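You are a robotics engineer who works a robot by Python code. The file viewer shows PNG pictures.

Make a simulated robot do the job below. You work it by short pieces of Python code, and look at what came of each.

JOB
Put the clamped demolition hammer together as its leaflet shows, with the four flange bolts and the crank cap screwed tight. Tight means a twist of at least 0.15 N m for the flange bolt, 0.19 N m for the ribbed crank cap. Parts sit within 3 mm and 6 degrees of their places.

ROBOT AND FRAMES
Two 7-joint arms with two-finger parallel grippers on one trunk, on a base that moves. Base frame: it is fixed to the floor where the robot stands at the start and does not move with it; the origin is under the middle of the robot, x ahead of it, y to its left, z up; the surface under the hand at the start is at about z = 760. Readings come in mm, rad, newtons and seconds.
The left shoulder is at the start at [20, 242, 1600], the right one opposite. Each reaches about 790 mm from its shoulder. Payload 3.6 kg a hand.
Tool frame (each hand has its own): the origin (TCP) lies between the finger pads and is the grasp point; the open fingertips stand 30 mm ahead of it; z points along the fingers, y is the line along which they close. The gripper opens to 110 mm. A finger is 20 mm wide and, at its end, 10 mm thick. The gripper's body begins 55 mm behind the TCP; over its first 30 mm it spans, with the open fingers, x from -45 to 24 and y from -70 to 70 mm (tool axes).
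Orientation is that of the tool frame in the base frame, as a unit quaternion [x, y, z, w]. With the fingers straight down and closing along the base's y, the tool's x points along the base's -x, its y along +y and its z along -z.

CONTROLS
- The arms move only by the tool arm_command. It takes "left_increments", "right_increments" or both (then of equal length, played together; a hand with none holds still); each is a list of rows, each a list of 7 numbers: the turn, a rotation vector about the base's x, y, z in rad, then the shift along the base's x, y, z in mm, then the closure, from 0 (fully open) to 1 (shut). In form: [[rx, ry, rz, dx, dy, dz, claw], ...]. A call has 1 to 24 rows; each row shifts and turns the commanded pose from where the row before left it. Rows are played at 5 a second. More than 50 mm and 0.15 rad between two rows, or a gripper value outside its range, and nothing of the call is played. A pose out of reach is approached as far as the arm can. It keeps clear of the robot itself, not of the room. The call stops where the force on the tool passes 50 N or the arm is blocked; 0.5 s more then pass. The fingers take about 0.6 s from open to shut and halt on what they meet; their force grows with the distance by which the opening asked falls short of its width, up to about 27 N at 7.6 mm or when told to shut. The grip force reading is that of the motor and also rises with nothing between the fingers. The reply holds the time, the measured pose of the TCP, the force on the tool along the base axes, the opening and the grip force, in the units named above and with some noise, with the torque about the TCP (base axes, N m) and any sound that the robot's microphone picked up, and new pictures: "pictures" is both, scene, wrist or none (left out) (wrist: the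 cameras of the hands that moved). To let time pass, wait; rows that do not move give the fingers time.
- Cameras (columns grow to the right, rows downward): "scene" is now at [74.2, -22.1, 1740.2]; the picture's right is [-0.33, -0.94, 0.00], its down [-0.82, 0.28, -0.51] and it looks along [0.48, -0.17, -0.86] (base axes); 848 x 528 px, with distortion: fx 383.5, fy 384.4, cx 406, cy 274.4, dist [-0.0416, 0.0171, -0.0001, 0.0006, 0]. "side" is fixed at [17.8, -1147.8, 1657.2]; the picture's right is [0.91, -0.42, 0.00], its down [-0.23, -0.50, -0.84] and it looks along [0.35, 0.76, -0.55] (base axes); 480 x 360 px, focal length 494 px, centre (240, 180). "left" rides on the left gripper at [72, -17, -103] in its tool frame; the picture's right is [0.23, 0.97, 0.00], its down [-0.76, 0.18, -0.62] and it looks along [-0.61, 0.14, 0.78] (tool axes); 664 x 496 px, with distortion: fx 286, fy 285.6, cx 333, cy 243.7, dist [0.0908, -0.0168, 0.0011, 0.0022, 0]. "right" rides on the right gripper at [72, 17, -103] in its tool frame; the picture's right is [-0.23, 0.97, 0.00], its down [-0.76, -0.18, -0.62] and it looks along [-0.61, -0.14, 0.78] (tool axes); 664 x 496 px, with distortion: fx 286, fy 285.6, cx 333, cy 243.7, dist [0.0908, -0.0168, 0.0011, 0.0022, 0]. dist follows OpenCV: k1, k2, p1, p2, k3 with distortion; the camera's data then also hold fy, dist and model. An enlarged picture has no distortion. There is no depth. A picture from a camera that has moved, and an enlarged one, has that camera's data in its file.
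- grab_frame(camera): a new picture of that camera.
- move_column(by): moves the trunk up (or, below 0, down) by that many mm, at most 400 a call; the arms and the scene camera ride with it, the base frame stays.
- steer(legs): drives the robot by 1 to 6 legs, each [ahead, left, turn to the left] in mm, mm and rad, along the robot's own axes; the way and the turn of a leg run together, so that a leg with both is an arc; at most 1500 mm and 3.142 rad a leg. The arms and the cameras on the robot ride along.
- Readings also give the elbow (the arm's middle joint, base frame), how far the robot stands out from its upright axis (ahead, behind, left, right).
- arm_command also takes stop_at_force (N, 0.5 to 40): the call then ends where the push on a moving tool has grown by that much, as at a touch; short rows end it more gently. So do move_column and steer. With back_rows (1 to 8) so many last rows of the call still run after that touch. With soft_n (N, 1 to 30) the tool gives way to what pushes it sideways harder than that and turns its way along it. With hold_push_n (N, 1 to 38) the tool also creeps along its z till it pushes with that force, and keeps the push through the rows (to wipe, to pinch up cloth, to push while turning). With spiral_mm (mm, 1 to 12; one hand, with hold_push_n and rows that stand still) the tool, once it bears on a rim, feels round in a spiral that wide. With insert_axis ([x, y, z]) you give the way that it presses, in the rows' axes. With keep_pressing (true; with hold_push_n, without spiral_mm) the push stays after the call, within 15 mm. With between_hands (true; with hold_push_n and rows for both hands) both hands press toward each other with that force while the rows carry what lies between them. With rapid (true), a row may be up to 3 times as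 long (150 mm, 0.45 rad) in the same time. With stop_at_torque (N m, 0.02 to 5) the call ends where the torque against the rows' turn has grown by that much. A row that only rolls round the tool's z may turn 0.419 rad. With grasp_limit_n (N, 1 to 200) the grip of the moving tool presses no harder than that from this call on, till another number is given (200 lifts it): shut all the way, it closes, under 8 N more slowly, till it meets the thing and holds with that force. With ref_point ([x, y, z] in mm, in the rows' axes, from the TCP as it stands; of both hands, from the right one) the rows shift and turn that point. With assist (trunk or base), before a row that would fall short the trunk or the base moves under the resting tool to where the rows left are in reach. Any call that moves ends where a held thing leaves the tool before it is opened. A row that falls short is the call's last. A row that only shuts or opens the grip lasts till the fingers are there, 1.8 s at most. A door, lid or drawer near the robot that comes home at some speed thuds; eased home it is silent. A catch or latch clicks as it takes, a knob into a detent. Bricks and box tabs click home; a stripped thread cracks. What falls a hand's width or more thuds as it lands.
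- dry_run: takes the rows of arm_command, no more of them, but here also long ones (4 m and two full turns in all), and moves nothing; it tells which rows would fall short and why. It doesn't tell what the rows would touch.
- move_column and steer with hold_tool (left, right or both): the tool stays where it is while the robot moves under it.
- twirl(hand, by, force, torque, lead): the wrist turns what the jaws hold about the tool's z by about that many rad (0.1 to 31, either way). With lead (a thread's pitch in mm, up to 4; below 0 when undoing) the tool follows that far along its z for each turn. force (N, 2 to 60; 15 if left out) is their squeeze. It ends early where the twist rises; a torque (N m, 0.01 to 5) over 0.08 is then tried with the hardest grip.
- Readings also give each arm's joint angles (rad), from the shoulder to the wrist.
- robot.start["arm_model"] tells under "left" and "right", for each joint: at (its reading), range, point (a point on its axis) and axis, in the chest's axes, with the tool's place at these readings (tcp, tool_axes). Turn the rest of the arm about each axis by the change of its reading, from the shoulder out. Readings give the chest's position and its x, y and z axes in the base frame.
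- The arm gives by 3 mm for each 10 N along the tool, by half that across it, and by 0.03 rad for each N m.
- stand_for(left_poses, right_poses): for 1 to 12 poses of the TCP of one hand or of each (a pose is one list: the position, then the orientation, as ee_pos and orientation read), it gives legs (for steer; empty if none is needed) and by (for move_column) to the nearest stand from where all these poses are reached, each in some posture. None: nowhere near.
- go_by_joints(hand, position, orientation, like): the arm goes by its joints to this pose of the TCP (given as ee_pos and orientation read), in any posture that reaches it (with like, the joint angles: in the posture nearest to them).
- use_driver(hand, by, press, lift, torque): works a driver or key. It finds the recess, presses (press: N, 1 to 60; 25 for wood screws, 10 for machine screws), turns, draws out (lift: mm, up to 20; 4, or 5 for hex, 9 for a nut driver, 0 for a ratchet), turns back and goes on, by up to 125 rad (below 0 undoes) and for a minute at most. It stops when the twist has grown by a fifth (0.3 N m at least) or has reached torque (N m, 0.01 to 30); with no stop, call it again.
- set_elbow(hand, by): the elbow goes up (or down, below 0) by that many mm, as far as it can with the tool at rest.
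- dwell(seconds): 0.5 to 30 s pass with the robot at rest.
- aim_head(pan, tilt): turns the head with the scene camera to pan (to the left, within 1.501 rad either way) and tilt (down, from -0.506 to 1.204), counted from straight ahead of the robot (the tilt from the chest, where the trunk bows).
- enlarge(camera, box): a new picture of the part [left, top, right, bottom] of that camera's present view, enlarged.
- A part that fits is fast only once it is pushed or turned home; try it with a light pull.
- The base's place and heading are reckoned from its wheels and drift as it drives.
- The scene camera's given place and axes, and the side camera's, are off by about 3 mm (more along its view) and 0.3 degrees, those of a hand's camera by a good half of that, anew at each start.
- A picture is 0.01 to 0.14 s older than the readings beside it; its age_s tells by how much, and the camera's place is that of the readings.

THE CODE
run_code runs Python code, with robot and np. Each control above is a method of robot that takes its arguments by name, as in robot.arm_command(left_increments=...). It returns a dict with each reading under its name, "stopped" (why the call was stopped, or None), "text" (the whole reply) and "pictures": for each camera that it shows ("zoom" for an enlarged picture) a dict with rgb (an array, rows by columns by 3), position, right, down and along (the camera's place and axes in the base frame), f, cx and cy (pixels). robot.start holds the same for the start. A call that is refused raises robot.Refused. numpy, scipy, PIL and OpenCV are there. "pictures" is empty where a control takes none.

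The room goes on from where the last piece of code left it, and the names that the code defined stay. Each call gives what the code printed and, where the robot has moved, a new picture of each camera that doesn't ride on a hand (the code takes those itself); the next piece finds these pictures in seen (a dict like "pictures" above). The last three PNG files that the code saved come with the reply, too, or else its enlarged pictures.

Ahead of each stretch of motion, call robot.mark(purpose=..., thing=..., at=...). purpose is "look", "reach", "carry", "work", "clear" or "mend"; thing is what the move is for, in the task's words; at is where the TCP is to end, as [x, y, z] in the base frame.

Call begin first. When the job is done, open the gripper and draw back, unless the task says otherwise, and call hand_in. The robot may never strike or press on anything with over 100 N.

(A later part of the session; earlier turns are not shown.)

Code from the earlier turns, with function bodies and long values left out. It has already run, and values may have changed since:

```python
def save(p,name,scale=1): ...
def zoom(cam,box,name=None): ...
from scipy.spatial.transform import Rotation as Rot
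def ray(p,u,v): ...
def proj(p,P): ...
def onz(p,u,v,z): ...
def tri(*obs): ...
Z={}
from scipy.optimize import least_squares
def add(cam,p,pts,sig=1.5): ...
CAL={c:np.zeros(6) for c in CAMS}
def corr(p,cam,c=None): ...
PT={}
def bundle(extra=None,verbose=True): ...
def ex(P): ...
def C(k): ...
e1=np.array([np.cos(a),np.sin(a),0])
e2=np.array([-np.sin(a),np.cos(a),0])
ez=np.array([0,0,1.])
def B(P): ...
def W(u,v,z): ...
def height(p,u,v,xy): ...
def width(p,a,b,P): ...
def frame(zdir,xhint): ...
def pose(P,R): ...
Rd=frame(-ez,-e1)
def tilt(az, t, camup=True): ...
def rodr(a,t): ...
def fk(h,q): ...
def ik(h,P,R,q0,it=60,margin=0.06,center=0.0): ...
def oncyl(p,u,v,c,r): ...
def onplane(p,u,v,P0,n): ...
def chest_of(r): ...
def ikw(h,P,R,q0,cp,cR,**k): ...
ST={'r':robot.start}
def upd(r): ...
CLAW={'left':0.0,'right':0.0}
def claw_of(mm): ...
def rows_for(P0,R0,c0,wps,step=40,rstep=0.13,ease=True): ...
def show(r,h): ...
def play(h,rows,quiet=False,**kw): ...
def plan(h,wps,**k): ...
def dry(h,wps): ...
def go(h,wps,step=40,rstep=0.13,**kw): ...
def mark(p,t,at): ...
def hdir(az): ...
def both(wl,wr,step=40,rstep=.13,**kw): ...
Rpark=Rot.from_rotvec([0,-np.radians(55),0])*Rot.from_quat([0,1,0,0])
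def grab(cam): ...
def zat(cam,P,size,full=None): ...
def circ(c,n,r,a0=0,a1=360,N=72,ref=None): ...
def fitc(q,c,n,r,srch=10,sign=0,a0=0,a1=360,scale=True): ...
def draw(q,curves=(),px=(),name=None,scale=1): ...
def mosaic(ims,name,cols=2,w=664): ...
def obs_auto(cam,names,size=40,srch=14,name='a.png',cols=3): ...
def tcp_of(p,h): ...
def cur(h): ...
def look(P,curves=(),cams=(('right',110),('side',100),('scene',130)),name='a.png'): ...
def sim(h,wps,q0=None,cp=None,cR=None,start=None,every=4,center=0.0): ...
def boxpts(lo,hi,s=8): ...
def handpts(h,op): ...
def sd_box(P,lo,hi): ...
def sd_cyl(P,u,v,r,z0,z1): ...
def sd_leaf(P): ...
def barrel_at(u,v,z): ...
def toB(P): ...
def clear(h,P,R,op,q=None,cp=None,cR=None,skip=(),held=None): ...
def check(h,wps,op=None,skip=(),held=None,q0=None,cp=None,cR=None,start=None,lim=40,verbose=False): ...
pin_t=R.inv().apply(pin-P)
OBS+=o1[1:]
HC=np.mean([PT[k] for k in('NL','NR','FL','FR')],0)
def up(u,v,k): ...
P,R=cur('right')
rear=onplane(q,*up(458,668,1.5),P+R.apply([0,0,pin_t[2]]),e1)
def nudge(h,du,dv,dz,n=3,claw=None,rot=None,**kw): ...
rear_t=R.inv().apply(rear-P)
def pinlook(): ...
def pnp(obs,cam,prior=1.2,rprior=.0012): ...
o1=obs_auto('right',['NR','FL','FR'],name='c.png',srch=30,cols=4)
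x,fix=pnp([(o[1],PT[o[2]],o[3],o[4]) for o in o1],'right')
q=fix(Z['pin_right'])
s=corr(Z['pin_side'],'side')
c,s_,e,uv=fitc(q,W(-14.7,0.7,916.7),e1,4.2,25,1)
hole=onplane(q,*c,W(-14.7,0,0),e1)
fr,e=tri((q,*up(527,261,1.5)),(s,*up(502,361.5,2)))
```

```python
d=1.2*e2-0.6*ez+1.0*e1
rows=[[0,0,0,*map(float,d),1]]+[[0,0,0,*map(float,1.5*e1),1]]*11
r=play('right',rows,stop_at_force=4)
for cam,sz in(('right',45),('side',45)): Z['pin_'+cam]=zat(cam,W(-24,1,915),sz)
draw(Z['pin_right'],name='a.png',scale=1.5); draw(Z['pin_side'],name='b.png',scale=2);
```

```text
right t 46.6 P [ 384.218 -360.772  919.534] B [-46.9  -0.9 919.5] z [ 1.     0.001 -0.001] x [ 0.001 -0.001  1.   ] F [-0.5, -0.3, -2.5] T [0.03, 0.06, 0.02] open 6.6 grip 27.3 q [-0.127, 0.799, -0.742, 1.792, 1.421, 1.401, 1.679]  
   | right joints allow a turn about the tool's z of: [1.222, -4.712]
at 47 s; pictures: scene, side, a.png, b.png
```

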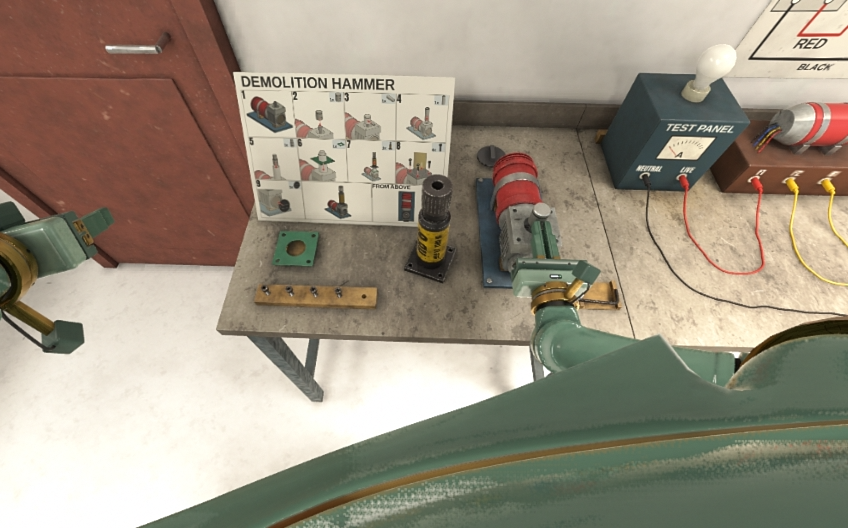

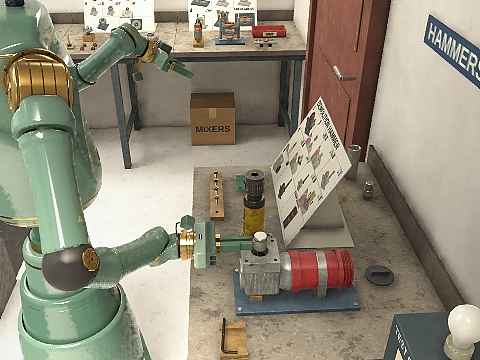

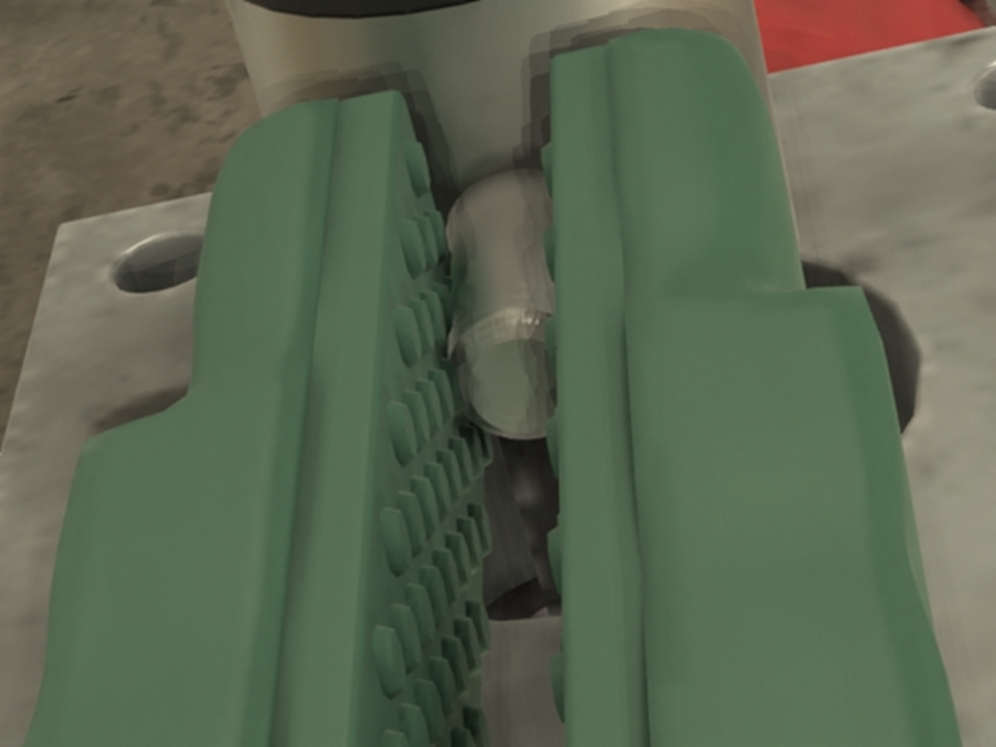

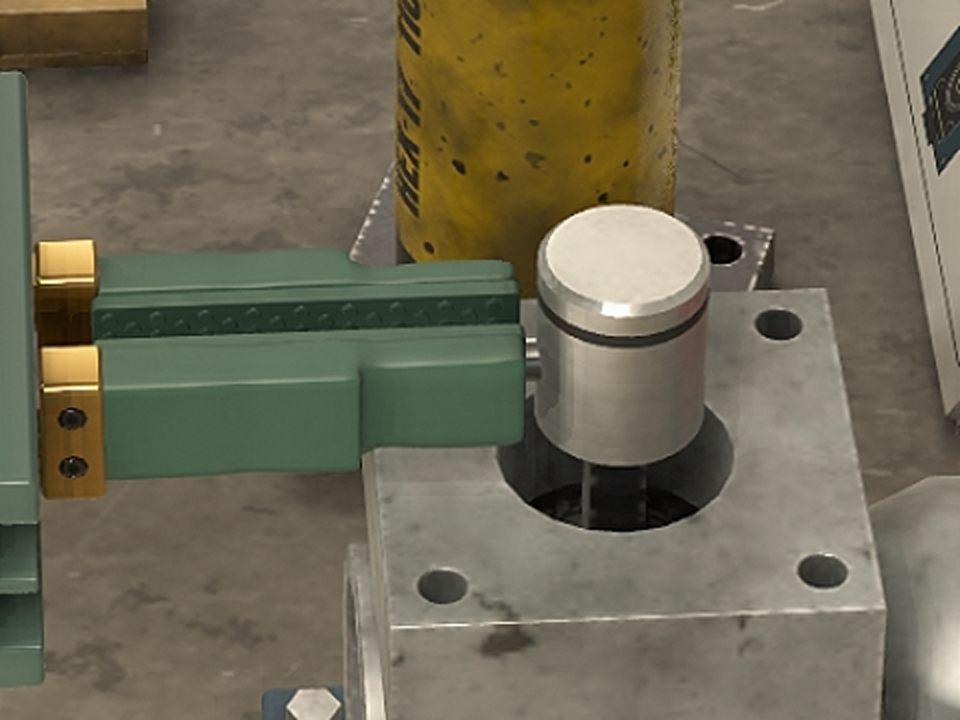

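```python
mark('work','piston pin',W(-45,0,918))
r=nudge('right',1.0,0,-0.4,1,quiet=True)
r=play('right',[[0]*6+[claw_of(16)]],quiet=True)
r=nudge('right',-17,0,-1.5,3,quiet=True)
z=zat('side',W(-24,1,915),45); draw(z,name='c.png',scale=2)
r=play('right',[[0]*6+[1]],grasp_limit_n=10)
rows=[[0,0,0,*map(float,2*e1),1]]*7+[[0,0,0,*map(float,1*e1),1]]*7
r=play('right',rows,stop_at_force=8)
for cam,sz in(('right',45),('side',45)): Z['pin_'+cam]=zat(cam,W(-24,1,915),sz)
draw(Z['pin_right'],name='a.png',scale=1.5); draw(Z['pin_side'],name='b.png',scale=2);
```

```text
right t 49.9 P [ 370.423 -354.523  916.382] B [-62.1  -0.1 916.4] z [ 1.    -0.     0.003] x [-0.003 -0.004  1.   ] F [0.2, 0.1, 0.6] T [-0.03, 0.0, -0.01] open 0.0 grip 21.2 q [-0.162, 0.791, -0.744, 1.806, 1.377, 1.429, 1.676]  
   | right joints allow a turn about the tool's z of: [1.222, -4.712]
right t 53.0 P [ 387.403 -360.617  918.526] B [-44.    0.4 918.5] z [1.    0.001 0.005] x [-0.005 -0.001  1.   ] F [-7.3, 4.6, 0.8] T [0.0, -0.03, 0.02] open 0.0 grip 21.2 q [-0.119, 0.792, -0.74, 1.777, 1.419, 1.391, 1.689]  
   | right joints allow a turn about the tool's z of: [1.222, -4.712]
at 53 s; pictures: scene, side, c.png, a.png, b.png
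```

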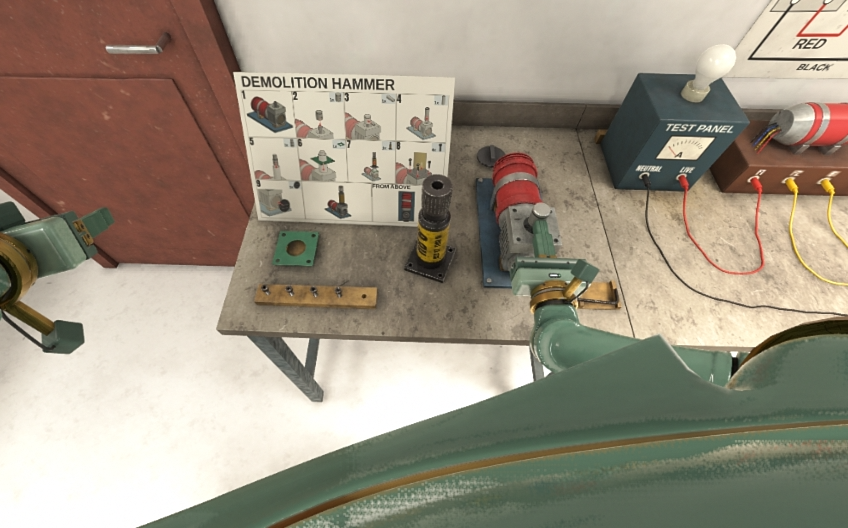

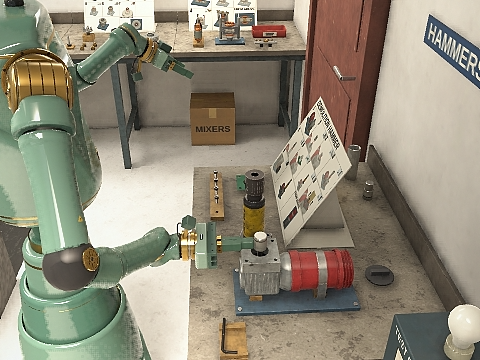

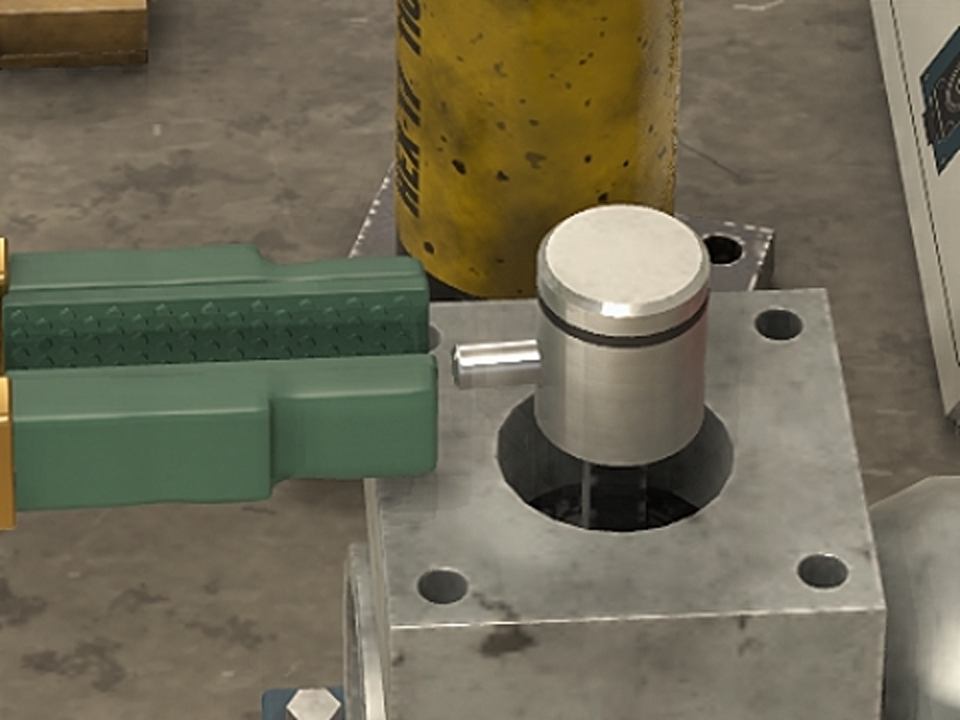

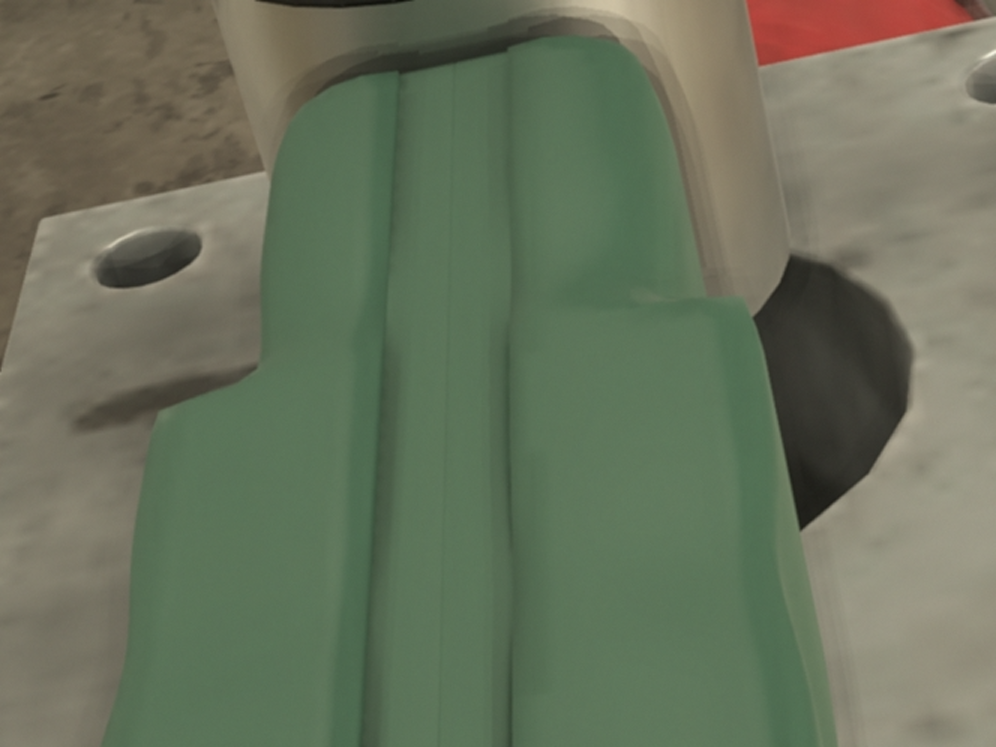

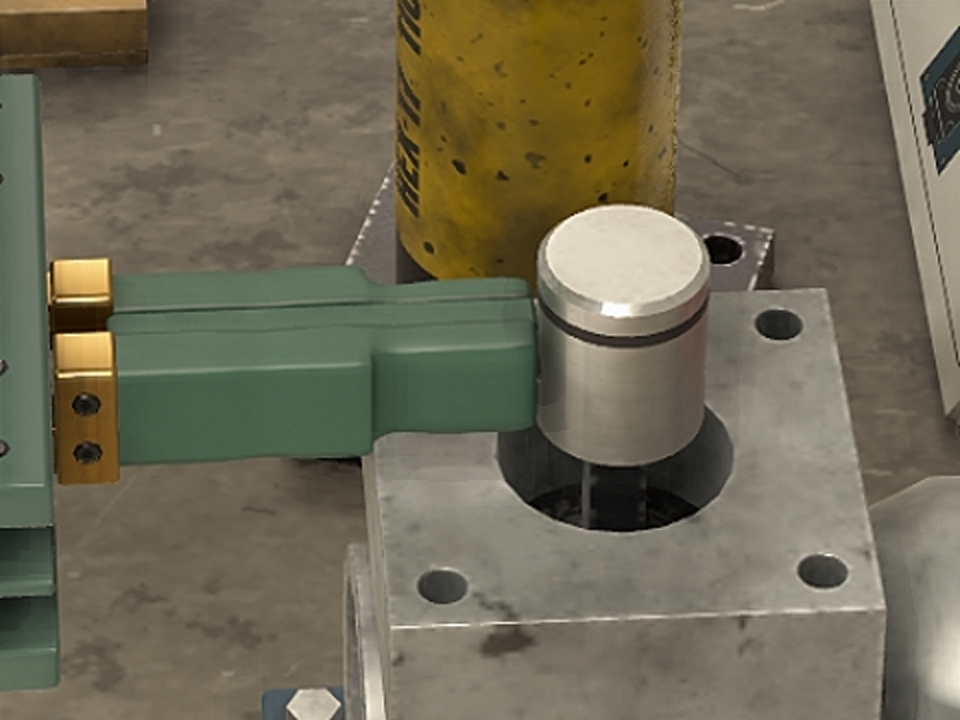

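```python
mark('clear','piston pin',W(-200,-90,1040))
r=nudge('right',-45,0,4,3,claw=claw_of(20),quiet=True)
z=zat('right',W(-15,0,916),50); draw(z,name='a.png',scale=1.5)
sd=corr(grab('side'),'side'); base=np.array([1.6,-1.8,0])
cv=[circ(base+[0,0,zz],ez,rr,N=60) for zz,rr in[(760,120),(620,150),(990,140),(450,175)]]
draw(sd,cv,name='b.png',scale=2);
```

```text
at 54 s; pictures: scene, side, a.png, b.png
```

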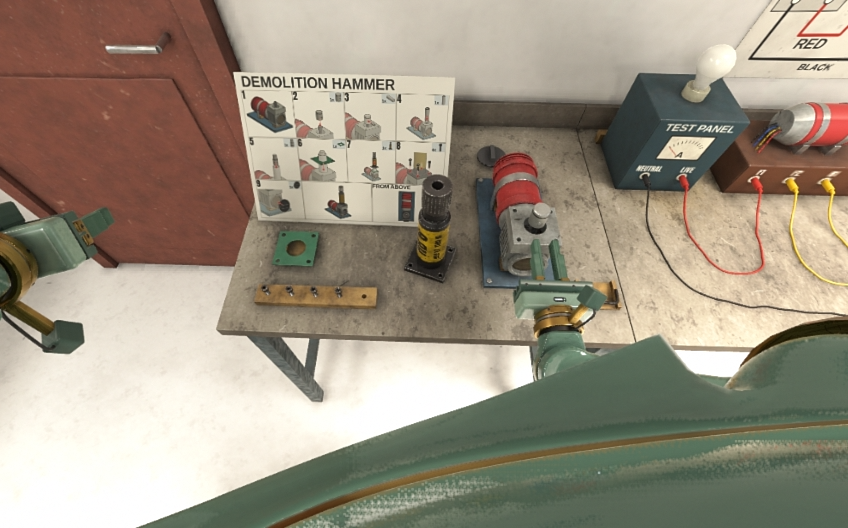

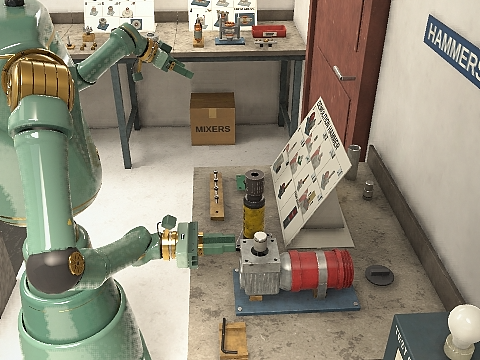

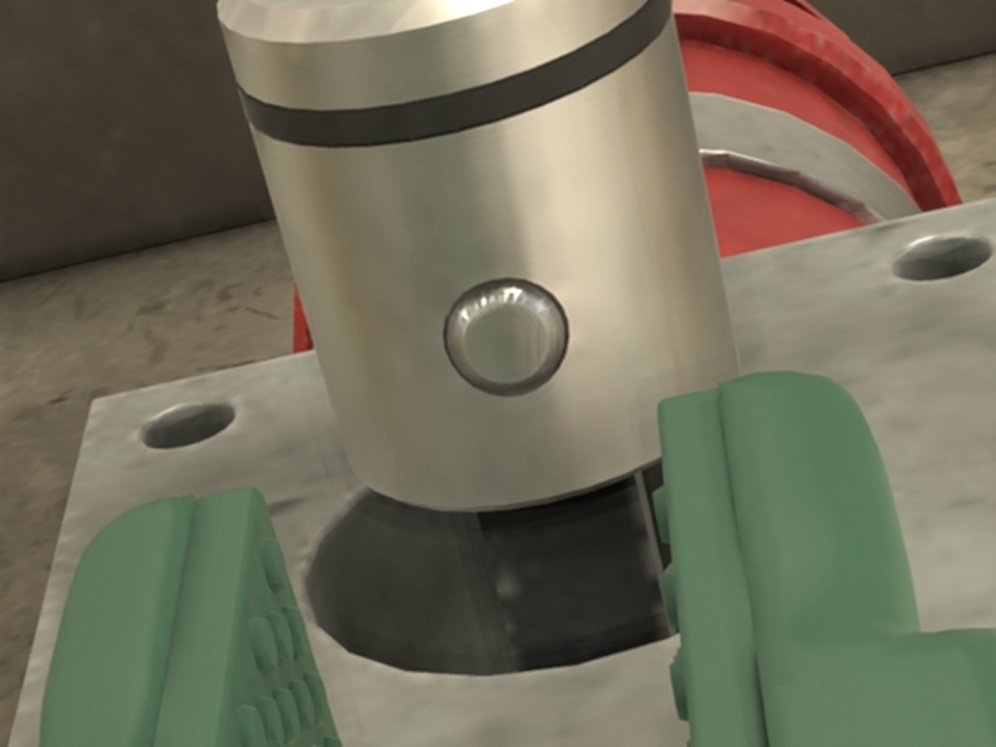

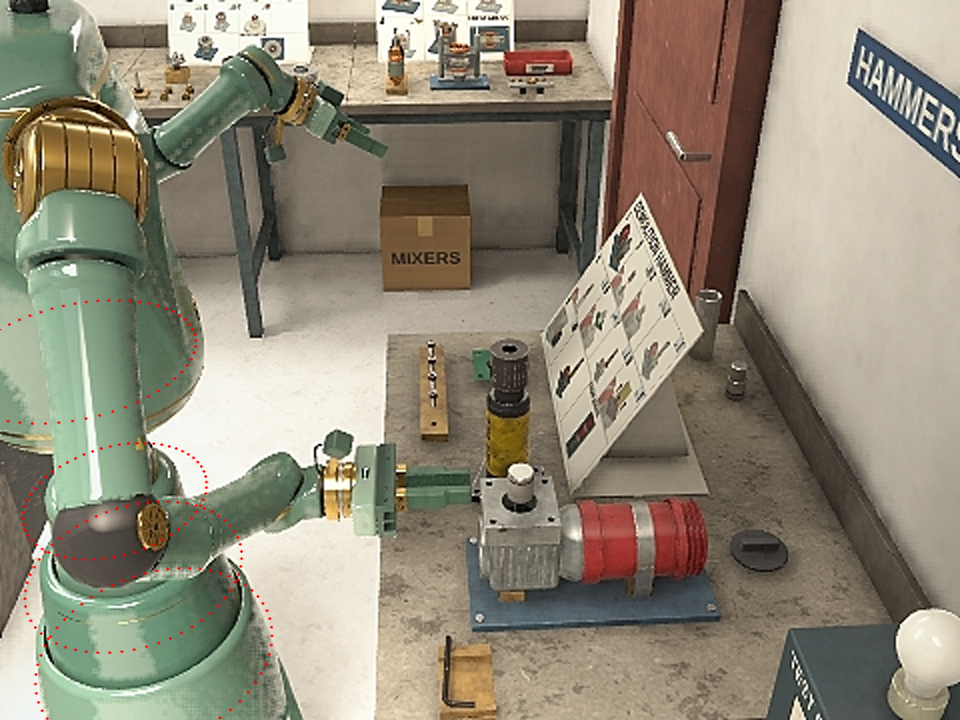

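```python
def chest_at(u,v,hd,z):
    d=max(1600-z,0); bow=0.001+0.0287*(d/220)**2.55; yaw=np.radians(hd-21.4); Rz=Rot.from_rotvec(ez*yaw)
    return W(u,v,z)+Rz.apply([335*np.sin(bow),0,0]),(Rz*Rot.from_rotvec([0,bow,0])).as_matrix()
def swivels(h,P,R,cp,cR,q0,n=14,step=.12):
    """solutions along the self-motion, from q0"""
    q,e=ikw(h,P,R,q0,cp,cR,it=150)
    if e>3e-3: return []
    out=[q]
    for sg in(1,-1):
        qq=q.copy(); prev=None
        for k in range(n):
            p,r,PP,A=fk(h,qq); J=np.concatenate([np.cross(A,p-PP).T/300,A.T]); nv=np.linalg.svd(J)[2][-1]
            nv=nv*(np.sign(nv@prev) if prev is not None else sg); prev=nv
            q2,e=ikw(h,P,R,qq+step*nv*2,cp,cR)
            if e>3e-3 or np.abs(q2-qq).max()<.02: break
            qq=q2; out.append(qq)
    return out
qL=np.array([0.5,0.8,-0.3,1.2,0.7,-1.8,1.0])
def evalpose(h,P,R,cp,cR,op,skip,q0=qL):
    S=swivels(h,P,R,cp,cR,q0,n=7,step=.15); res=[]
    for q in S:
        c=[x for x in clear(h,P,R,op,q,cp,cR,skip) if x[1] in('fore','elbow','upper')][0]; res.append((round(c[0]),c[1],c[2],B(cp+cR@fk(h,q)[2][3]).round().tolist(),q.round(2).tolist()))
    return res
for u0,v0,hd,z in [(-320,200,-55,1340),(-320,230,-65,1340),(-320,260,-70,1340),(-320,260,-70,1380),(-320,230,-55,1300),(-320,280,-80,1380)]:
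    cp,cR=chest_at(u0,v0,hd,z); sh=cp+cR@np.array([19.6,241.8,0]); print('stand',u0,v0,hd,z,'sh',B(sh))
    for nm,P,R in [('str',W(379,382,828),Rd),('cyl',W(357,501,880),Rd),('cap',W(312,32,800),Rd)]:
        res=evalpose('left',P,R,cp,cR,50,('striker','cyl','cap'))
        print('  ',nm,round(np.linalg.norm(P+[0,0,190]-sh)),res[0] if res else None,'| best',max(res)[:4] if res else None)
```

```text
stand -320 200 -55 1340 sh [-102.1  310.3 1339.1]
   str 583 (3, 'fore', 'leaf', [120.0, 413.0, 1144.0], [0.12, 0.87, 0.12, 0.71, 1.34, -1.39, 0.61]) | best (28, 'fore', 'wall', [170.0, 405.0, 1218.0])
   cyl 565 (37, 'fore', 'leaf', [88.0, 499.0, 1177.0], [-0.38, 0.96, 0.5, 0.91, 1.55, -1.47, 0.51]) | best (50, 'fore', 'wall', [154.0, 479.0, 1275.0])
   cap 609 None | best None
stand -320 230 -65 1340 sh [ -86.2  300.8 1339.1]
   str 571 (9, 'fore', 'leaf', [126.0, 432.0, 1150.0], [-0.25, 0.89, 0.35, 0.85, 1.44, -1.35, 0.68]) | best (28, 'fore', 'wall', [191.0, 405.0, 1237.0])
   cyl 556 (37, 'fore', 'leaf', [88.0, 504.0, 1176.0], [-0.66, 0.83, 0.79, 0.99, 1.55, -1.47, 0.53]) | best (50, 'fore', 'wall', [151.0, 494.0, 1273.0])
   cap 594 (-5, 'fore', 'leaf', [115.0, 199.0, 1122.0], [0.63, 0.47, -0.11, 0.54, 0.89, -1.4, 1.16]) | best (44, 'fore', 'leaf', [83.0, 135.0, 1134.0])
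stand -320 260 -70 1340 sh [ -80.9  310.2 1339.1]
   str 566 (11, 'fore', 'leaf', [129.0, 445.0, 1151.0], [-0.37, 0.86, 0.46, 0.9, 1.45, -1.35, 0.73]) | best (28, 'fore', 'wall', [201.0, 409.0, 1245.0])
   cyl 548 (37, 'fore', 'leaf', [88.0, 517.0, 1175.0], [-0.74, 0.75, 0.88, 1.05, 1.54, -1.47, 0.58]) | best (50, 'fore', 'wall', [134.0, 521.0, 1253.0])
   cap 595 (-7, 'fore', 'leaf', [120.0, 202.0, 1124.0], [0.61, 0.51, -0.07, 0.53, 0.91, -1.39, 1.18]) | best (41, 'fore', 'leaf', [87.0, 142.0, 1135.0])
stand -320 260 -70 1380 sh [ -82.7  314.9 1379.4]
   str 590 (23, 'fore', 'leaf', [139.0, 406.0, 1178.0], [-0.16, 0.85, 0.3, 0.6, 1.42, -1.21, 0.54]) | best (28, 'fore', 'wall', [185.0, 385.0, 1233.0])
   cyl 569 (47, 'fore', 'leaf', [101.0, 500.0, 1206.0], [-0.64, 0.79, 0.72, 0.87, 1.54, -1.32, 0.47]) | best (50, 'fore', 'wall', [182.0, 461.0, 1297.0])
   cap 622 None | best None
stand -320 230 -55 1300 sh [ -98.4  335.  1298.7]
   str 556 (-15, 'fore', 'leaf', [114.0, 460.0, 1106.0], [0.02, 0.89, 0.22, 0.99, 1.38, -1.58, 0.84]) | best (28, 'fore', 'wall', [178.0, 455.0, 1213.0])
   cyl 536 (23, 'fore', 'leaf', [79.0, 539.0, 1141.0], [-0.47, 0.94, 0.64, 1.15, 1.56, -1.64, 0.72]) | best (50, 'fore', 'wall', [136.0, 538.0, 1254.0])
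   cap 596 (-8, 'fore', 'leaf', [110.0, 205.0, 1104.0], [0.83, 0.33, -0.21, 0.49, 0.84, -1.49, 1.18]) | best (37, 'fore', 'leaf', [83.0, 153.0, 1120.0])
stand -320 280 -80 1380 sh [ -76.7  292.9 1379.4]
   str 588 (26, 'fore', 'leaf', [142.0, 401.0, 1183.0], [-0.43, 0.8, 0.52, 0.63, 1.5, -1.17, 0.52]) | best (28, 'fore', 'wall', [192.0, 370.0, 1239.0])
   cyl 572 (49, 'fore', 'leaf', [104.0, 485.0, 1210.0], [-0.8, 0.67, 0.89, 0.84, 1.58, -1.29, 0.4]) | best (50, 'fore', 'wall', [179.0, 451.0, 1293.0])
   cap 609 None | best None
at 54 s; pictures: none, as the robot has not moved
```

```python
S2=(-322,255,-68)
def stand_T(u,v,hd): return W(u,v,0),Rot.from_rotvec(ez*np.radians(hd-21.4))
x,y,th=ST['r']['robot x, y, heading']; Tn=(np.array([x,y,0]),Rot.from_rotvec(ez*th)); T2=stand_T(*S2)
def pre(P,R,dz=0): D=Tn[1]*T2[1].inv(); return Tn[0]+D.apply(np.array(P)-T2[0])-[0,0,dz],D*R
Pl,Rl=pre(W(280,490,1105),tilt(0,22,False),60); print(Pl,Rl.as_matrix().T)
P0,R0_=cur('left')
wl=[([400,480,1085],Rot.from_rotvec([0,0,.5])*Rpark,claw_of(70)),(Pl,Rl,claw_of(70))]
qa=check('left',wl,verbose=True); dry('left',wl)
Pr,Rr=W(-190,-110,960),tilt(0,70)
wr=[(Pr,Rr,claw_of(20))]; dry('right',wr)
cp,cR=chest_at(*S2,1367)
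qb=check('left',[(W(345,501,1000),tilt(0,5,False),.4),(W(357,501,880),Rd,.4)],q0=qa,cp=cp,cR=cR,start=(W(280,490,1105),tilt(0,22,False)),skip=['cyl'],verbose=True)
d=Tn[1].inv().apply(T2[0]-Tn[0])[:2]; w=(Tn[1].inv()*T2[1]).as_rotvec()[2]
V=np.array([[np.sin(w),-(1-np.cos(w))],[1-np.cos(w),np.sin(w)]])/w; leg=[*np.linalg.solve(V,d),w]; print(d,leg)
print(robot.stand_for(left_poses=[pose(W(379,382,828),Rd),pose(W(357,501,880),Rd),pose(W(0,0,1060),Rd)])['text'])
```

```text
[   9.871  644.389 1045.   ] [[-0.348 -0.859 -0.375]
 [-0.927  0.376  0.   ]
 [ 0.141  0.347 -0.927]]
0 [-209.1  634.5 1109.3] [ 0.23  0.65 -0.18  2.35  0.8  -1.72  1.12] el [-587.  631. 1061.] 
4 [-259.5  693.9 1099.9] [ 0.03  0.73  0.03  2.38  0.76 -1.66  1.17] el [-642.  636. 1072.] 
8 [-309.8  753.3 1090.4] [-0.16  0.75  0.25  2.35  0.73 -1.59  1.18] el [-685.  629. 1081.] 
12 [-371.9  788.5 1081.9] [-0.34  0.71  0.48  2.35  0.78 -1.59  1.19] el [-724.  609. 1085.] 
16 [-449.9  790.5 1074.5] [-0.54  0.61  0.75  2.42  0.95 -1.66  1.19] el [-769.  572. 1092.] 
20 [-528.   792.5 1067.1] [-0.7   0.5   0.98  2.43  1.13 -1.69  1.16] el [-806.  533. 1106.] 
24 [-606.1  794.4 1059.8] [-0.83  0.41  1.18  2.38  1.3  -1.71  1.11] el [-834.  498. 1124.] 
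28 [-684.2  796.4 1052.4] [-0.93  0.35  1.32  2.26  1.44 -1.73  1.05] el [-852.  473. 1145.] 
32 [-762.2  798.4 1045. ] [-1.01  0.33  1.41  2.09  1.54 -1.76  0.98] el [-865.  462. 1165.] 
ik err 0.000 q [-1.01  0.33  1.41  2.09  1.54 -1.76  0.98]
6 every row is in reach
2 every row is in reach
0 [ 289.9  491.7 1089.1] [-1.01  0.39  1.36  2.01  1.53 -1.77  0.99] el [ -41.  591. 1221.] 
4 [ 329.3  498.3 1025.3] [-0.91  0.57  1.22  1.64  1.55 -1.77  0.89] el [  19.  569. 1214.] 
8 [349.5 501.  954.9] [-0.75  0.67  1.05  1.3   1.49 -1.68  0.72] el [  56.  536. 1194.] 
12 [357. 501. 880.] [-0.52  0.74  0.88  0.91  1.37 -1.5   0.49] el [  86.  492. 1173.] 
ik err 0.000 q [-0.52  0.74  0.88  0.91  1.37 -1.5   0.49]
   ('cam', 'leaf') (3.5, [353.0, 501.0, 917.0])
   ('fore', 'leaf') (34.1, [357.0, 501.0, 880.0])
   ('wrist', 'wall') (35.0, [357.0, 501.0, 880.0])
[219.91  -20.137] [np.float64(189.13367328220963), np.float64(155.57422135013618), np.float64(-1.559324351282931)]
legs: [[225.0, 0.0, 0.0], [0.0, 0.0, -1.047]]
by: -200.0
at 54 s; pictures: scene, side
```

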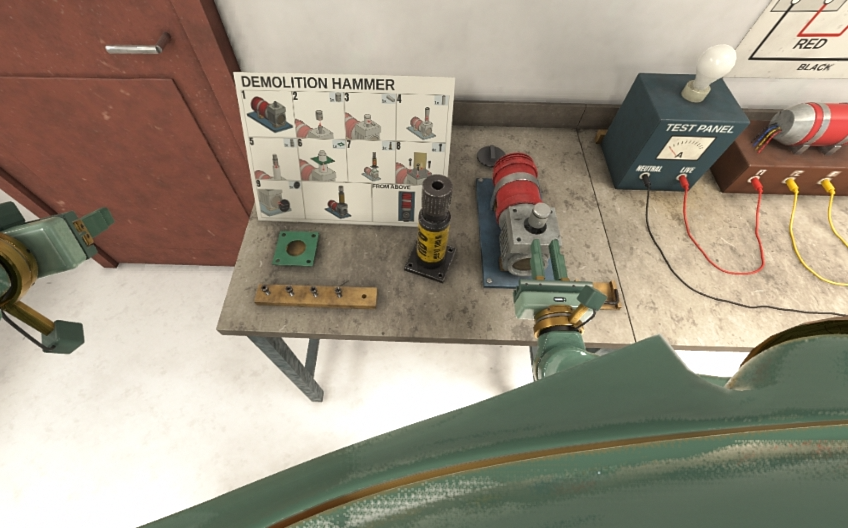

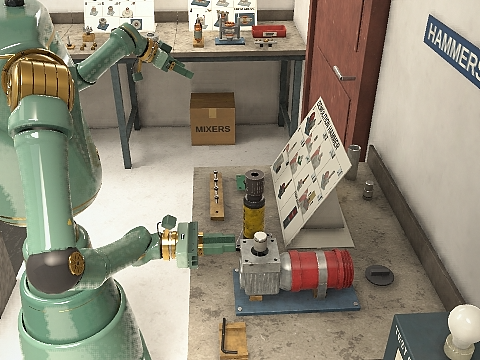

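```python
Rpre=frame(-ez*np.cos(np.radians(15))+e1*np.sin(np.radians(15)),hdir(225))
Pl,Rl=pre(W(305,490,1110),Rpre,60)
wl=[([380,500,1085],Rot.from_rotvec([0,0,.6])*Rot.from_rotvec([0,.25,0])*Rpark,claw_of(70)),(Pl,Rl,claw_of(70))]
qa=check('left',wl); t=dry('left',wl)
assert 'every' in t
mark('reach','cylinder',W(357,501,885))
r=both(wl,wr)
r=upd(robot.move_column(by=60)); print(r['chest position'],r['left_ee_pos'],r['left_elbow'],r['right_ee_pos'],r['right_elbow'],r['stopped'])
r=upd(robot.steer(legs=[[float(v) for v in leg]])); print(r['text'])
x,y,th=r['robot x, y, heading']; print('bench stand',B([x,y,0]),np.degrees(th)+21.4)
r=upd(robot.aim_head(pan=0.85,tilt=1.0))
save(grab('left'),'a.png',1.5)
```

```text
ik err 0.000 q [-0.7   0.45  1.51  1.93  1.71 -2.3   1.9 ]
6 every row is in reach
left t 58.3 P [  17.608  665.497 1049.22 ] B [-762.7  820.9 1049.2] z [ 0.004  0.259 -0.966] x [ 0.71  -0.681 -0.18 ] F [-0.3, -0.2, 0.1] T [0.01, 0.01, -0.02] open 69.8 grip 0.0 q [-0.707, 0.436, 1.513, 1.944, 1.716, -2.295, 1.894]  
right t 58.3 P [ 210.776 -410.166  959.564] B [-190.4 -110.2  959.6] z [ 0.94   0.005 -0.342] x [ 0.342 -0.002  0.94 ] F [0.0, -0.2, 0.1] T [0.02, 0.0, -0.02] open 20.3 grip 0.1 q [-0.717, 1.372, -0.721, 2.304, 1.473, 1.775, 1.73]  
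[11.7, 0.2, 1365.6] [18.7, 665.3, 1109.8] [-206.3, 417.2, 1264.7] [212.1, -411.0, 1018.9] [-1.6, -544.9, 1289.8] None
t: 63.8
left_ee_pos: [886.7, -29.1, 1109.9]
left_orientation: [-0.209, 0.969, -0.074, 0.109]
left_wrist_force: [0.1, 0.7, -0.8]
left_ft_torque: [-0.01, -0.04, 0.02]
left_opening: 69.8
left_finger_force: 0.1
left_joint angles: [-1.162, 0.506, 1.395, 1.95, 1.693, -1.772, 1.857]
left_elbow: [639.3, 190.9, 1265.1]
right_ee_pos: [-187.0, -236.7, 1019.6]
right_orientation: [-0.467, 0.673, -0.328, -0.47]
right_wrist_force: [-0.1, 0.2, -0.6]
right_ft_torque: [0.0, -0.01, -0.02]
right_opening: 20.3
right_finger_force: 0.0
right_joint angles: [-0.649, 1.381, -0.785, 2.3, 1.51, 1.77, 1.724]
right_elbow: [-323.0, -24.4, 1293.5]
trunk travel left (down, up): [-479.0, 284.0]
robot x, y, heading: [222.1, -20.5, -1.554]
stands out: [250.0, 282.0, 698.0, 615.0]
chest position: [221.5, -32.1, 1365.6]
chest axes: [[0.0129, -0.9993, -0.0347], [0.9999, 0.0129, 0.0], [0.0005, -0.0347, 0.9994]]
head pan, tilt: [-0.333, 1.04]
cut short: leg 1
bench stand [-322.   256.8    0. ] -67.63764136332995
at 66 s; pictures: scene, side, a.png
```

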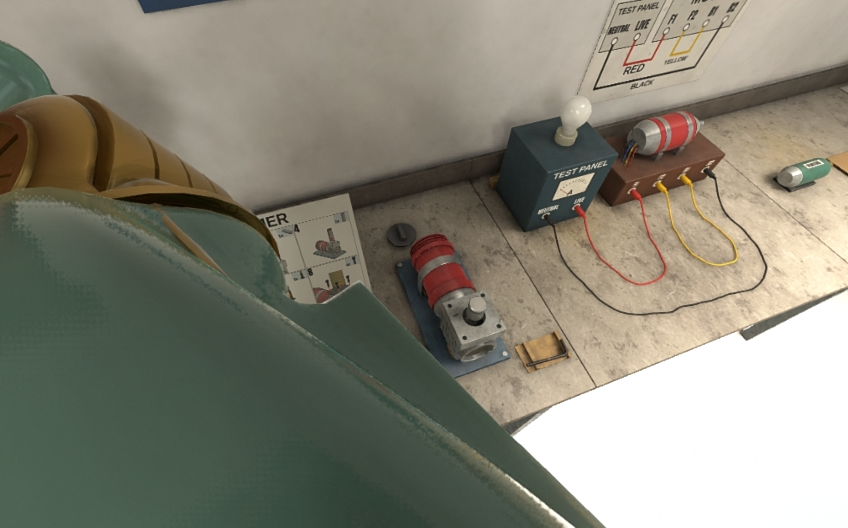

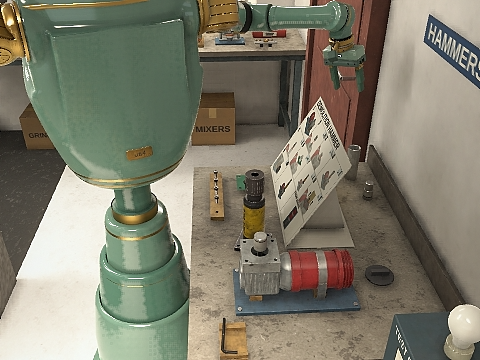

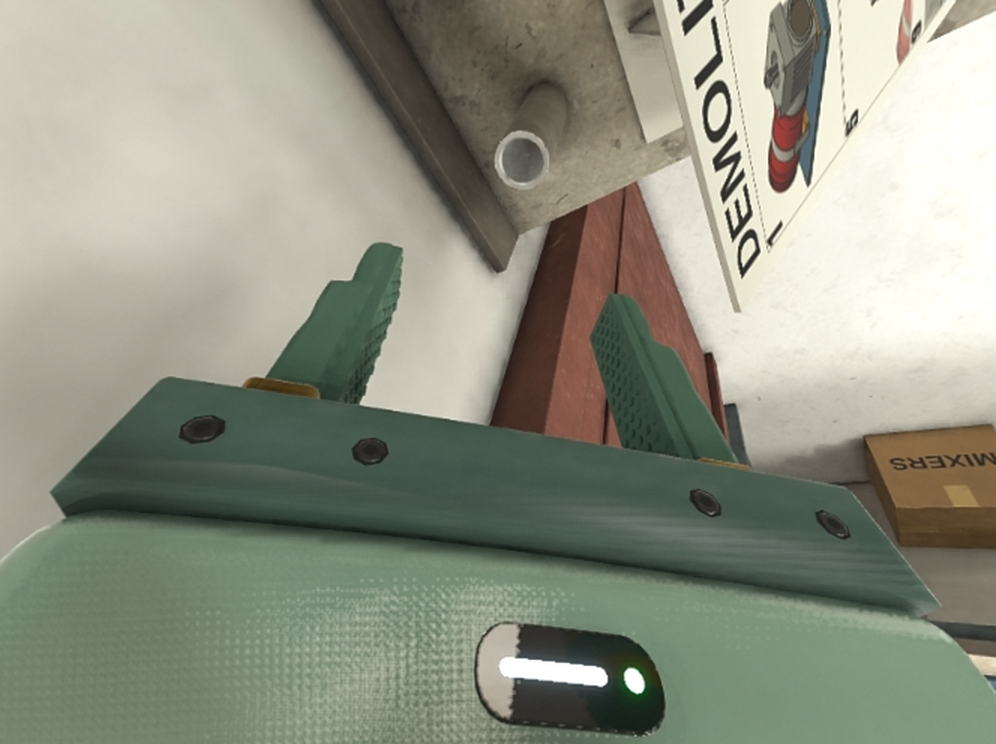

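```python
DR=[Rot.identity(),np.zeros(3)]   # world = DR[0]*reported + DR[1]
def toW(p,cam):
    if cam=='side': return p
    q=dict(p); q['position']=DR[0].apply(p['position'])+DR[1]
    for k in('right','down','along'): q[k]=DR[0].apply(p[k])
    return q
def grab(cam): return toW(robot.grab_frame(camera=cam)['pictures'][cam],cam)
def zoom(cam,box,name=None):
    p=toW(robot.enlarge(camera=cam,box=[int(round(b)) for b in box])['pictures']['zoom'],cam)
    if name: save(p,name)
    return p
def chest_of(r): return DR[0].apply(r['chest position'])+DR[1],DR[0].as_matrix()@np.array(r['chest axes']).T
def rep(rows): Ri=DR[0].inv(); return [[*map(float,Ri.apply(w[:3])),*map(float,Ri.apply(w[3:6])),float(w[6])] for w in rows]
EST={}
def meas(h):
    P,R=tcp_of(grab(h),h); r=ST['r']; return (P+DR[0].apply(r[h+'_ee_pos'])+DR[1])/2,R
def reset_est(h): P,R=meas(h); EST[h]=[P,R,0.8**2]
def advance(h,rows,ok=True):
    if not ok or h not in EST: return reset_est(h)
    P,R,var=EST[h]; L=0
    for w in rows: P=P+np.array(w[3:6]); R=Rot.from_rotvec(w[:3])*R; L+=np.linalg.norm(w[3:6])+100*np.linalg.norm(w[:3])
    var+=(0.15+0.002*L)**2; Pm,Rm=meas(h)
    if np.linalg.norm(Pm-P)>5: print('est off by',Pm-P); return reset_est(h)
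    k=var/(var+0.9**2); EST[h]=[P+k*(Pm-P),Rot.from_rotvec(0.3*(Rm*R.inv()).as_rotvec())*R,(1-k)*var]
def cur(h):
    if h not in EST: reset_est(h)
    return EST[h][0].copy(),EST[h][1]
def bv(v): v=np.array(v,float); return np.array([v@e1,v@e2,v[2]])
def show(r,h):
    P,R=cur(h); M=R.as_matrix()
    print(h,'t',r['t'],'B',B(P),'z',bv(M[:,2]),'x',bv(M[:,0]),'Fb',bv(r[h+'_wrist_force']).round(1),'Tb',bv(r[h+'_ft_torque']).round(2),'open',r[h+'_opening'],'grip',r[h+'_finger_force'],'q',np.round(r[h+'_joint angles'],2),'el',B(r[h+'_elbow']).round(),('STOP '+r['stopped']) if r['stopped'] else '')
def extras(r):
    return [l for l in r['text'].split('\n') if l and not any(l.startswith(k) for k in('t:','left_','right_','trunk travel','robot x','stands out','chest','head pan','stopped in')) and 'joints allow' not in l]
def play(h,rows,quiet=False,**kw):
    done=[]
    for i in range(0,len(rows),24):
        r=upd(robot.arm_command(**{h+'_increments':rep(rows[i:i+24])},**kw)); CLAW[h]=rows[i:i+24][-1][6]; done+=rows[i:i+24]
        if r['stopped']: break
    advance(h,done,not r['stopped'] and not any(k in kw for k in('hold_push_n','soft_n','ref_point')))
    if not quiet or r['stopped']: show(r,h)
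    if extras(r): print('   |',' / '.join(extras(r)))
    return r
def dry(h,wps):
    rows=plan(h,wps,step=120,rstep=.4,ease=False); t=robot.dry_run(**{h+'_increments':rep(rows)})['text']; print(len(rows),t); return t
def mark(p,t,at): robot.mark(purpose=p,thing=t,at=[float(x) for x in DR[0].inv().apply(np.array(at,float)-DR[1])])
def both(wl,wr,step=40,rstep=.13,**kw):
    n=max(len(plan('left',wl,step=step,rstep=rstep)),len(plan('right',wr,step=step,rstep=rstep)))
    def fit(h,w):
        for f in np.linspace(1,0.02,400):
            rows=plan(h,w,step=step*f,rstep=rstep*f)
            if len(rows)>=n: break
        return rows
    a,b=fit('left',wl),fit('right',wr); n=max(len(a),len(b))
    a+=[[0]*6+[a[-1][6]]]*(n-len(a)); b+=[[0]*6+[b[-1][6]]]*(n-len(b))
    for i in range(0,n,24):
        r=upd(robot.arm_command(left_increments=rep(a[i:i+24]),right_increments=rep(b[i:i+24]),**kw)); CLAW['left']=a[i:i+24][-1][6]; CLAW['right']=b[i:i+24][-1][6]
        if r['stopped']: break
    advance('left',a,not r['stopped']); advance('right',b,not r['stopped']); show(r,'left'); show(r,'right'); return r
def column(by,**k):
    r=upd(robot.move_column(by=by,**k)); EST.clear(); print('chest',r['chest position'],r['stopped'],extras(r)); return r
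sc=grab('scene'); z=zat('scene',W(0,-40,850),330,sc); Z['s_reg']=z
draw(corr(z,'scene'),[circ(PT[k],ez,4.25,N=10) for k in('NL','NR','FL','FR','boltL','boltR','keynum')],name='a.png',scale=1.3)
z=zat('left',W(357,501,875),150); Z['l_cyl']=z; draw(corr(z,'left'),[circ(W(357,501,875),ez,20,N=30),circ(W(357,501,760),ez,20,N=30)],name='b.png')
z=zat('side',W(365,440,830),150); Z['d_cyl']=z; draw(corr(z,'side'),[circ(W(357,501,875),ez,20,N=30),circ(W(379,382,816),ez,12,N=30)],name='c.png',scale=2);
```

```text
at 66 s; pictures: a.png, b.png, c.png
```

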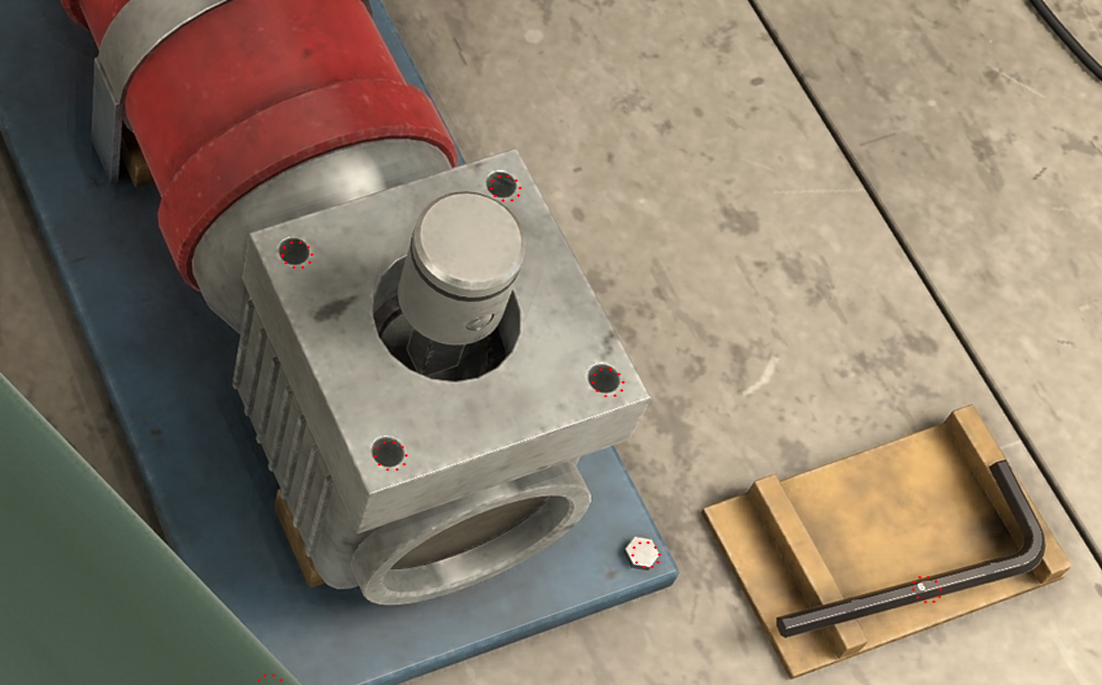

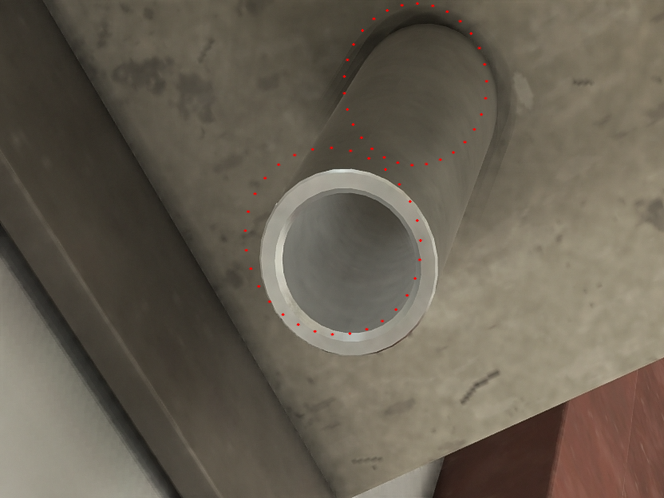

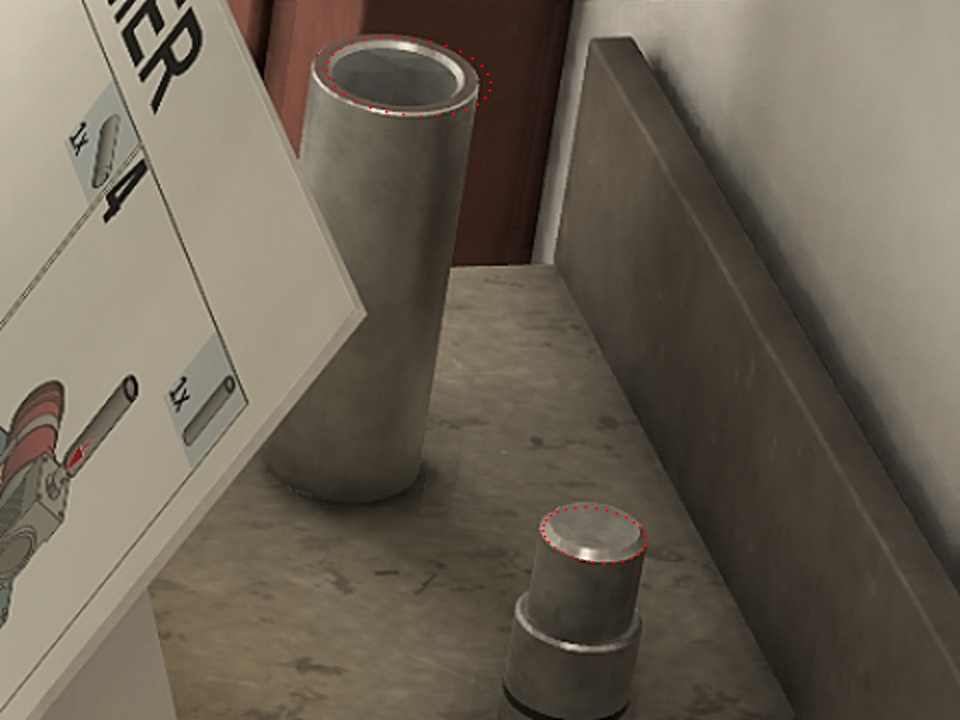

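```python
def register(obs,sp=6,sr=.01):
    """obs (cam,pic,P3d,u,v): fit the base's drift; returns a function that mends pictures already taken"""
    x0,y0,_=ST['r']['robot x, y, heading']; c=DR[0].apply([x0,y0,0])+DR[1]
    keys=[]; 
    for o in obs:
        k=tuple(np.round(o[1]['position'],2))
        if k not in keys: keys.append(k)
    def app(p,x):
        R=Rot.from_rotvec(ez*x[2]); q=dict(p); q['position']=R.apply(p['position']-c)+c+[x[0],x[1],0]
        for k in('right','down','along'): q[k]=R.apply(p[k])
        return q
    def f(x):
        out=[]
        for cam,p,P,u,v in obs:
            i=keys.index(tuple(np.round(p['position'],2))); q=corr(app(p,x),cam); q['position']=q['position']+x[3+3*i:6+3*i]; out.append((proj(q,P)-[u,v])/1.2)
        return np.concatenate(out+[x[:2]/sp,[x[2]/sr],x[3:]/0.9])
    s=least_squares(f,np.zeros(3+3*len(keys)),x_scale='jac',loss='soft_l1',f_scale=2); x=s.x
    print('drift',x[:2],np.degrees(x[2]),'jit',x[3:].round(1),'res',s.fun[:2*len(obs)].round(1))
    R=Rot.from_rotvec(ez*x[2]); DR[0]=R*DR[0]; DR[1]=R.apply(DR[1]-c)+c+[x[0],x[1],0]; EST.clear()
    return lambda p:app(p,x)
o=obs_auto('scene',['NL','NR','FL','FR','boltR'],name='a.png',cols=5)
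mend=register([(a,b,PT[n],u,v) for a,b,n,u,v,_ in o]+[('scene',Z['s_reg'],PT['keynum'],*up(921,587,1.3))])
q=corr(mend(Z['l_cyl']),'left'); s=corr(Z['d_cyl'],'side')
c1,s1,e,uv=fitc(q,W(353,505,875),ez,20,30,-1); print(c1,s1,e)
cyl,e=tri((q,*c1),(s,*up(396,75,2))); print(cyl,B(cyl),e)
c1,s1,e,uv=fitc(q,cyl,ez,20,5,-1); c2,s2,e2_,uv2=fitc(q,cyl-1.5*ez,ez,15.5,5,1); print(s1*20,s2*15.5)
draw(q,[circ(np.r_[cyl[:2],760.5],ez,20,N=30)],px=[uv[::3],uv2[::3]],name='b.png');
print('striker',[B(onz(s,*up(594,532,2),zz)) for zz in(814,818,822)])
full=corr(grab('left'),'left'); print('backsplash foot',B(onz(full,*up(519,236,1.5),760.5)),'top front',tri((full,*up(500,272,1.5)),(s,*up(634,38,2))), 'leaf TL',tri((full,*up(738,311,1.5)),(corr(robot.start['pictures']['side'],'side'),319,97)))
```

```text
scene NL off [-3.  -3.7] r 4.34 rms 0.22 px/mm 3.7
scene NR off [-4.1 -3.9] r 4.35 rms 0.2 px/mm 3.6
scene FL off [-3.2 -3.7] r 4.28 rms 0.18 px/mm 3.6
scene FR off [-4.  -3.4] r 4.28 rms 0.18 px/mm 3.5
scene boltR off [-3.3 -3.2] r 4.85 rms 0.6 px/mm 3.2
drift [-1.75  -0.048] 0.04856033900124432 jit [-0.  -0.   0.2] res [-0.8 -0.2  0.1  0.3 -0.2  0.2  0.4  0.1 -0.2 -0.   1.  -0.6]
[347.478 265.558] 1.008717338598072 0.5419103674138227
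[944.5 -34.6 871.7] [355.7 507.2 871.7] [0.3, 0.3]
20.53708977619157 15.514170062625372
striker [array([380.4, 386.1, 814. ]), array([378.2, 380.1, 818. ]), array([375.9, 374.2, 822. ])]
backsplash foot [437.8 602.3 760.5] top front (array([1067.6,   21.7,  824.6]), [1.8, 1.8]) leaf TL (array([ 865.2,   73.8, 1018.5]), [1.8, 1.8])
at 66 s; pictures: a.png, b.png
```

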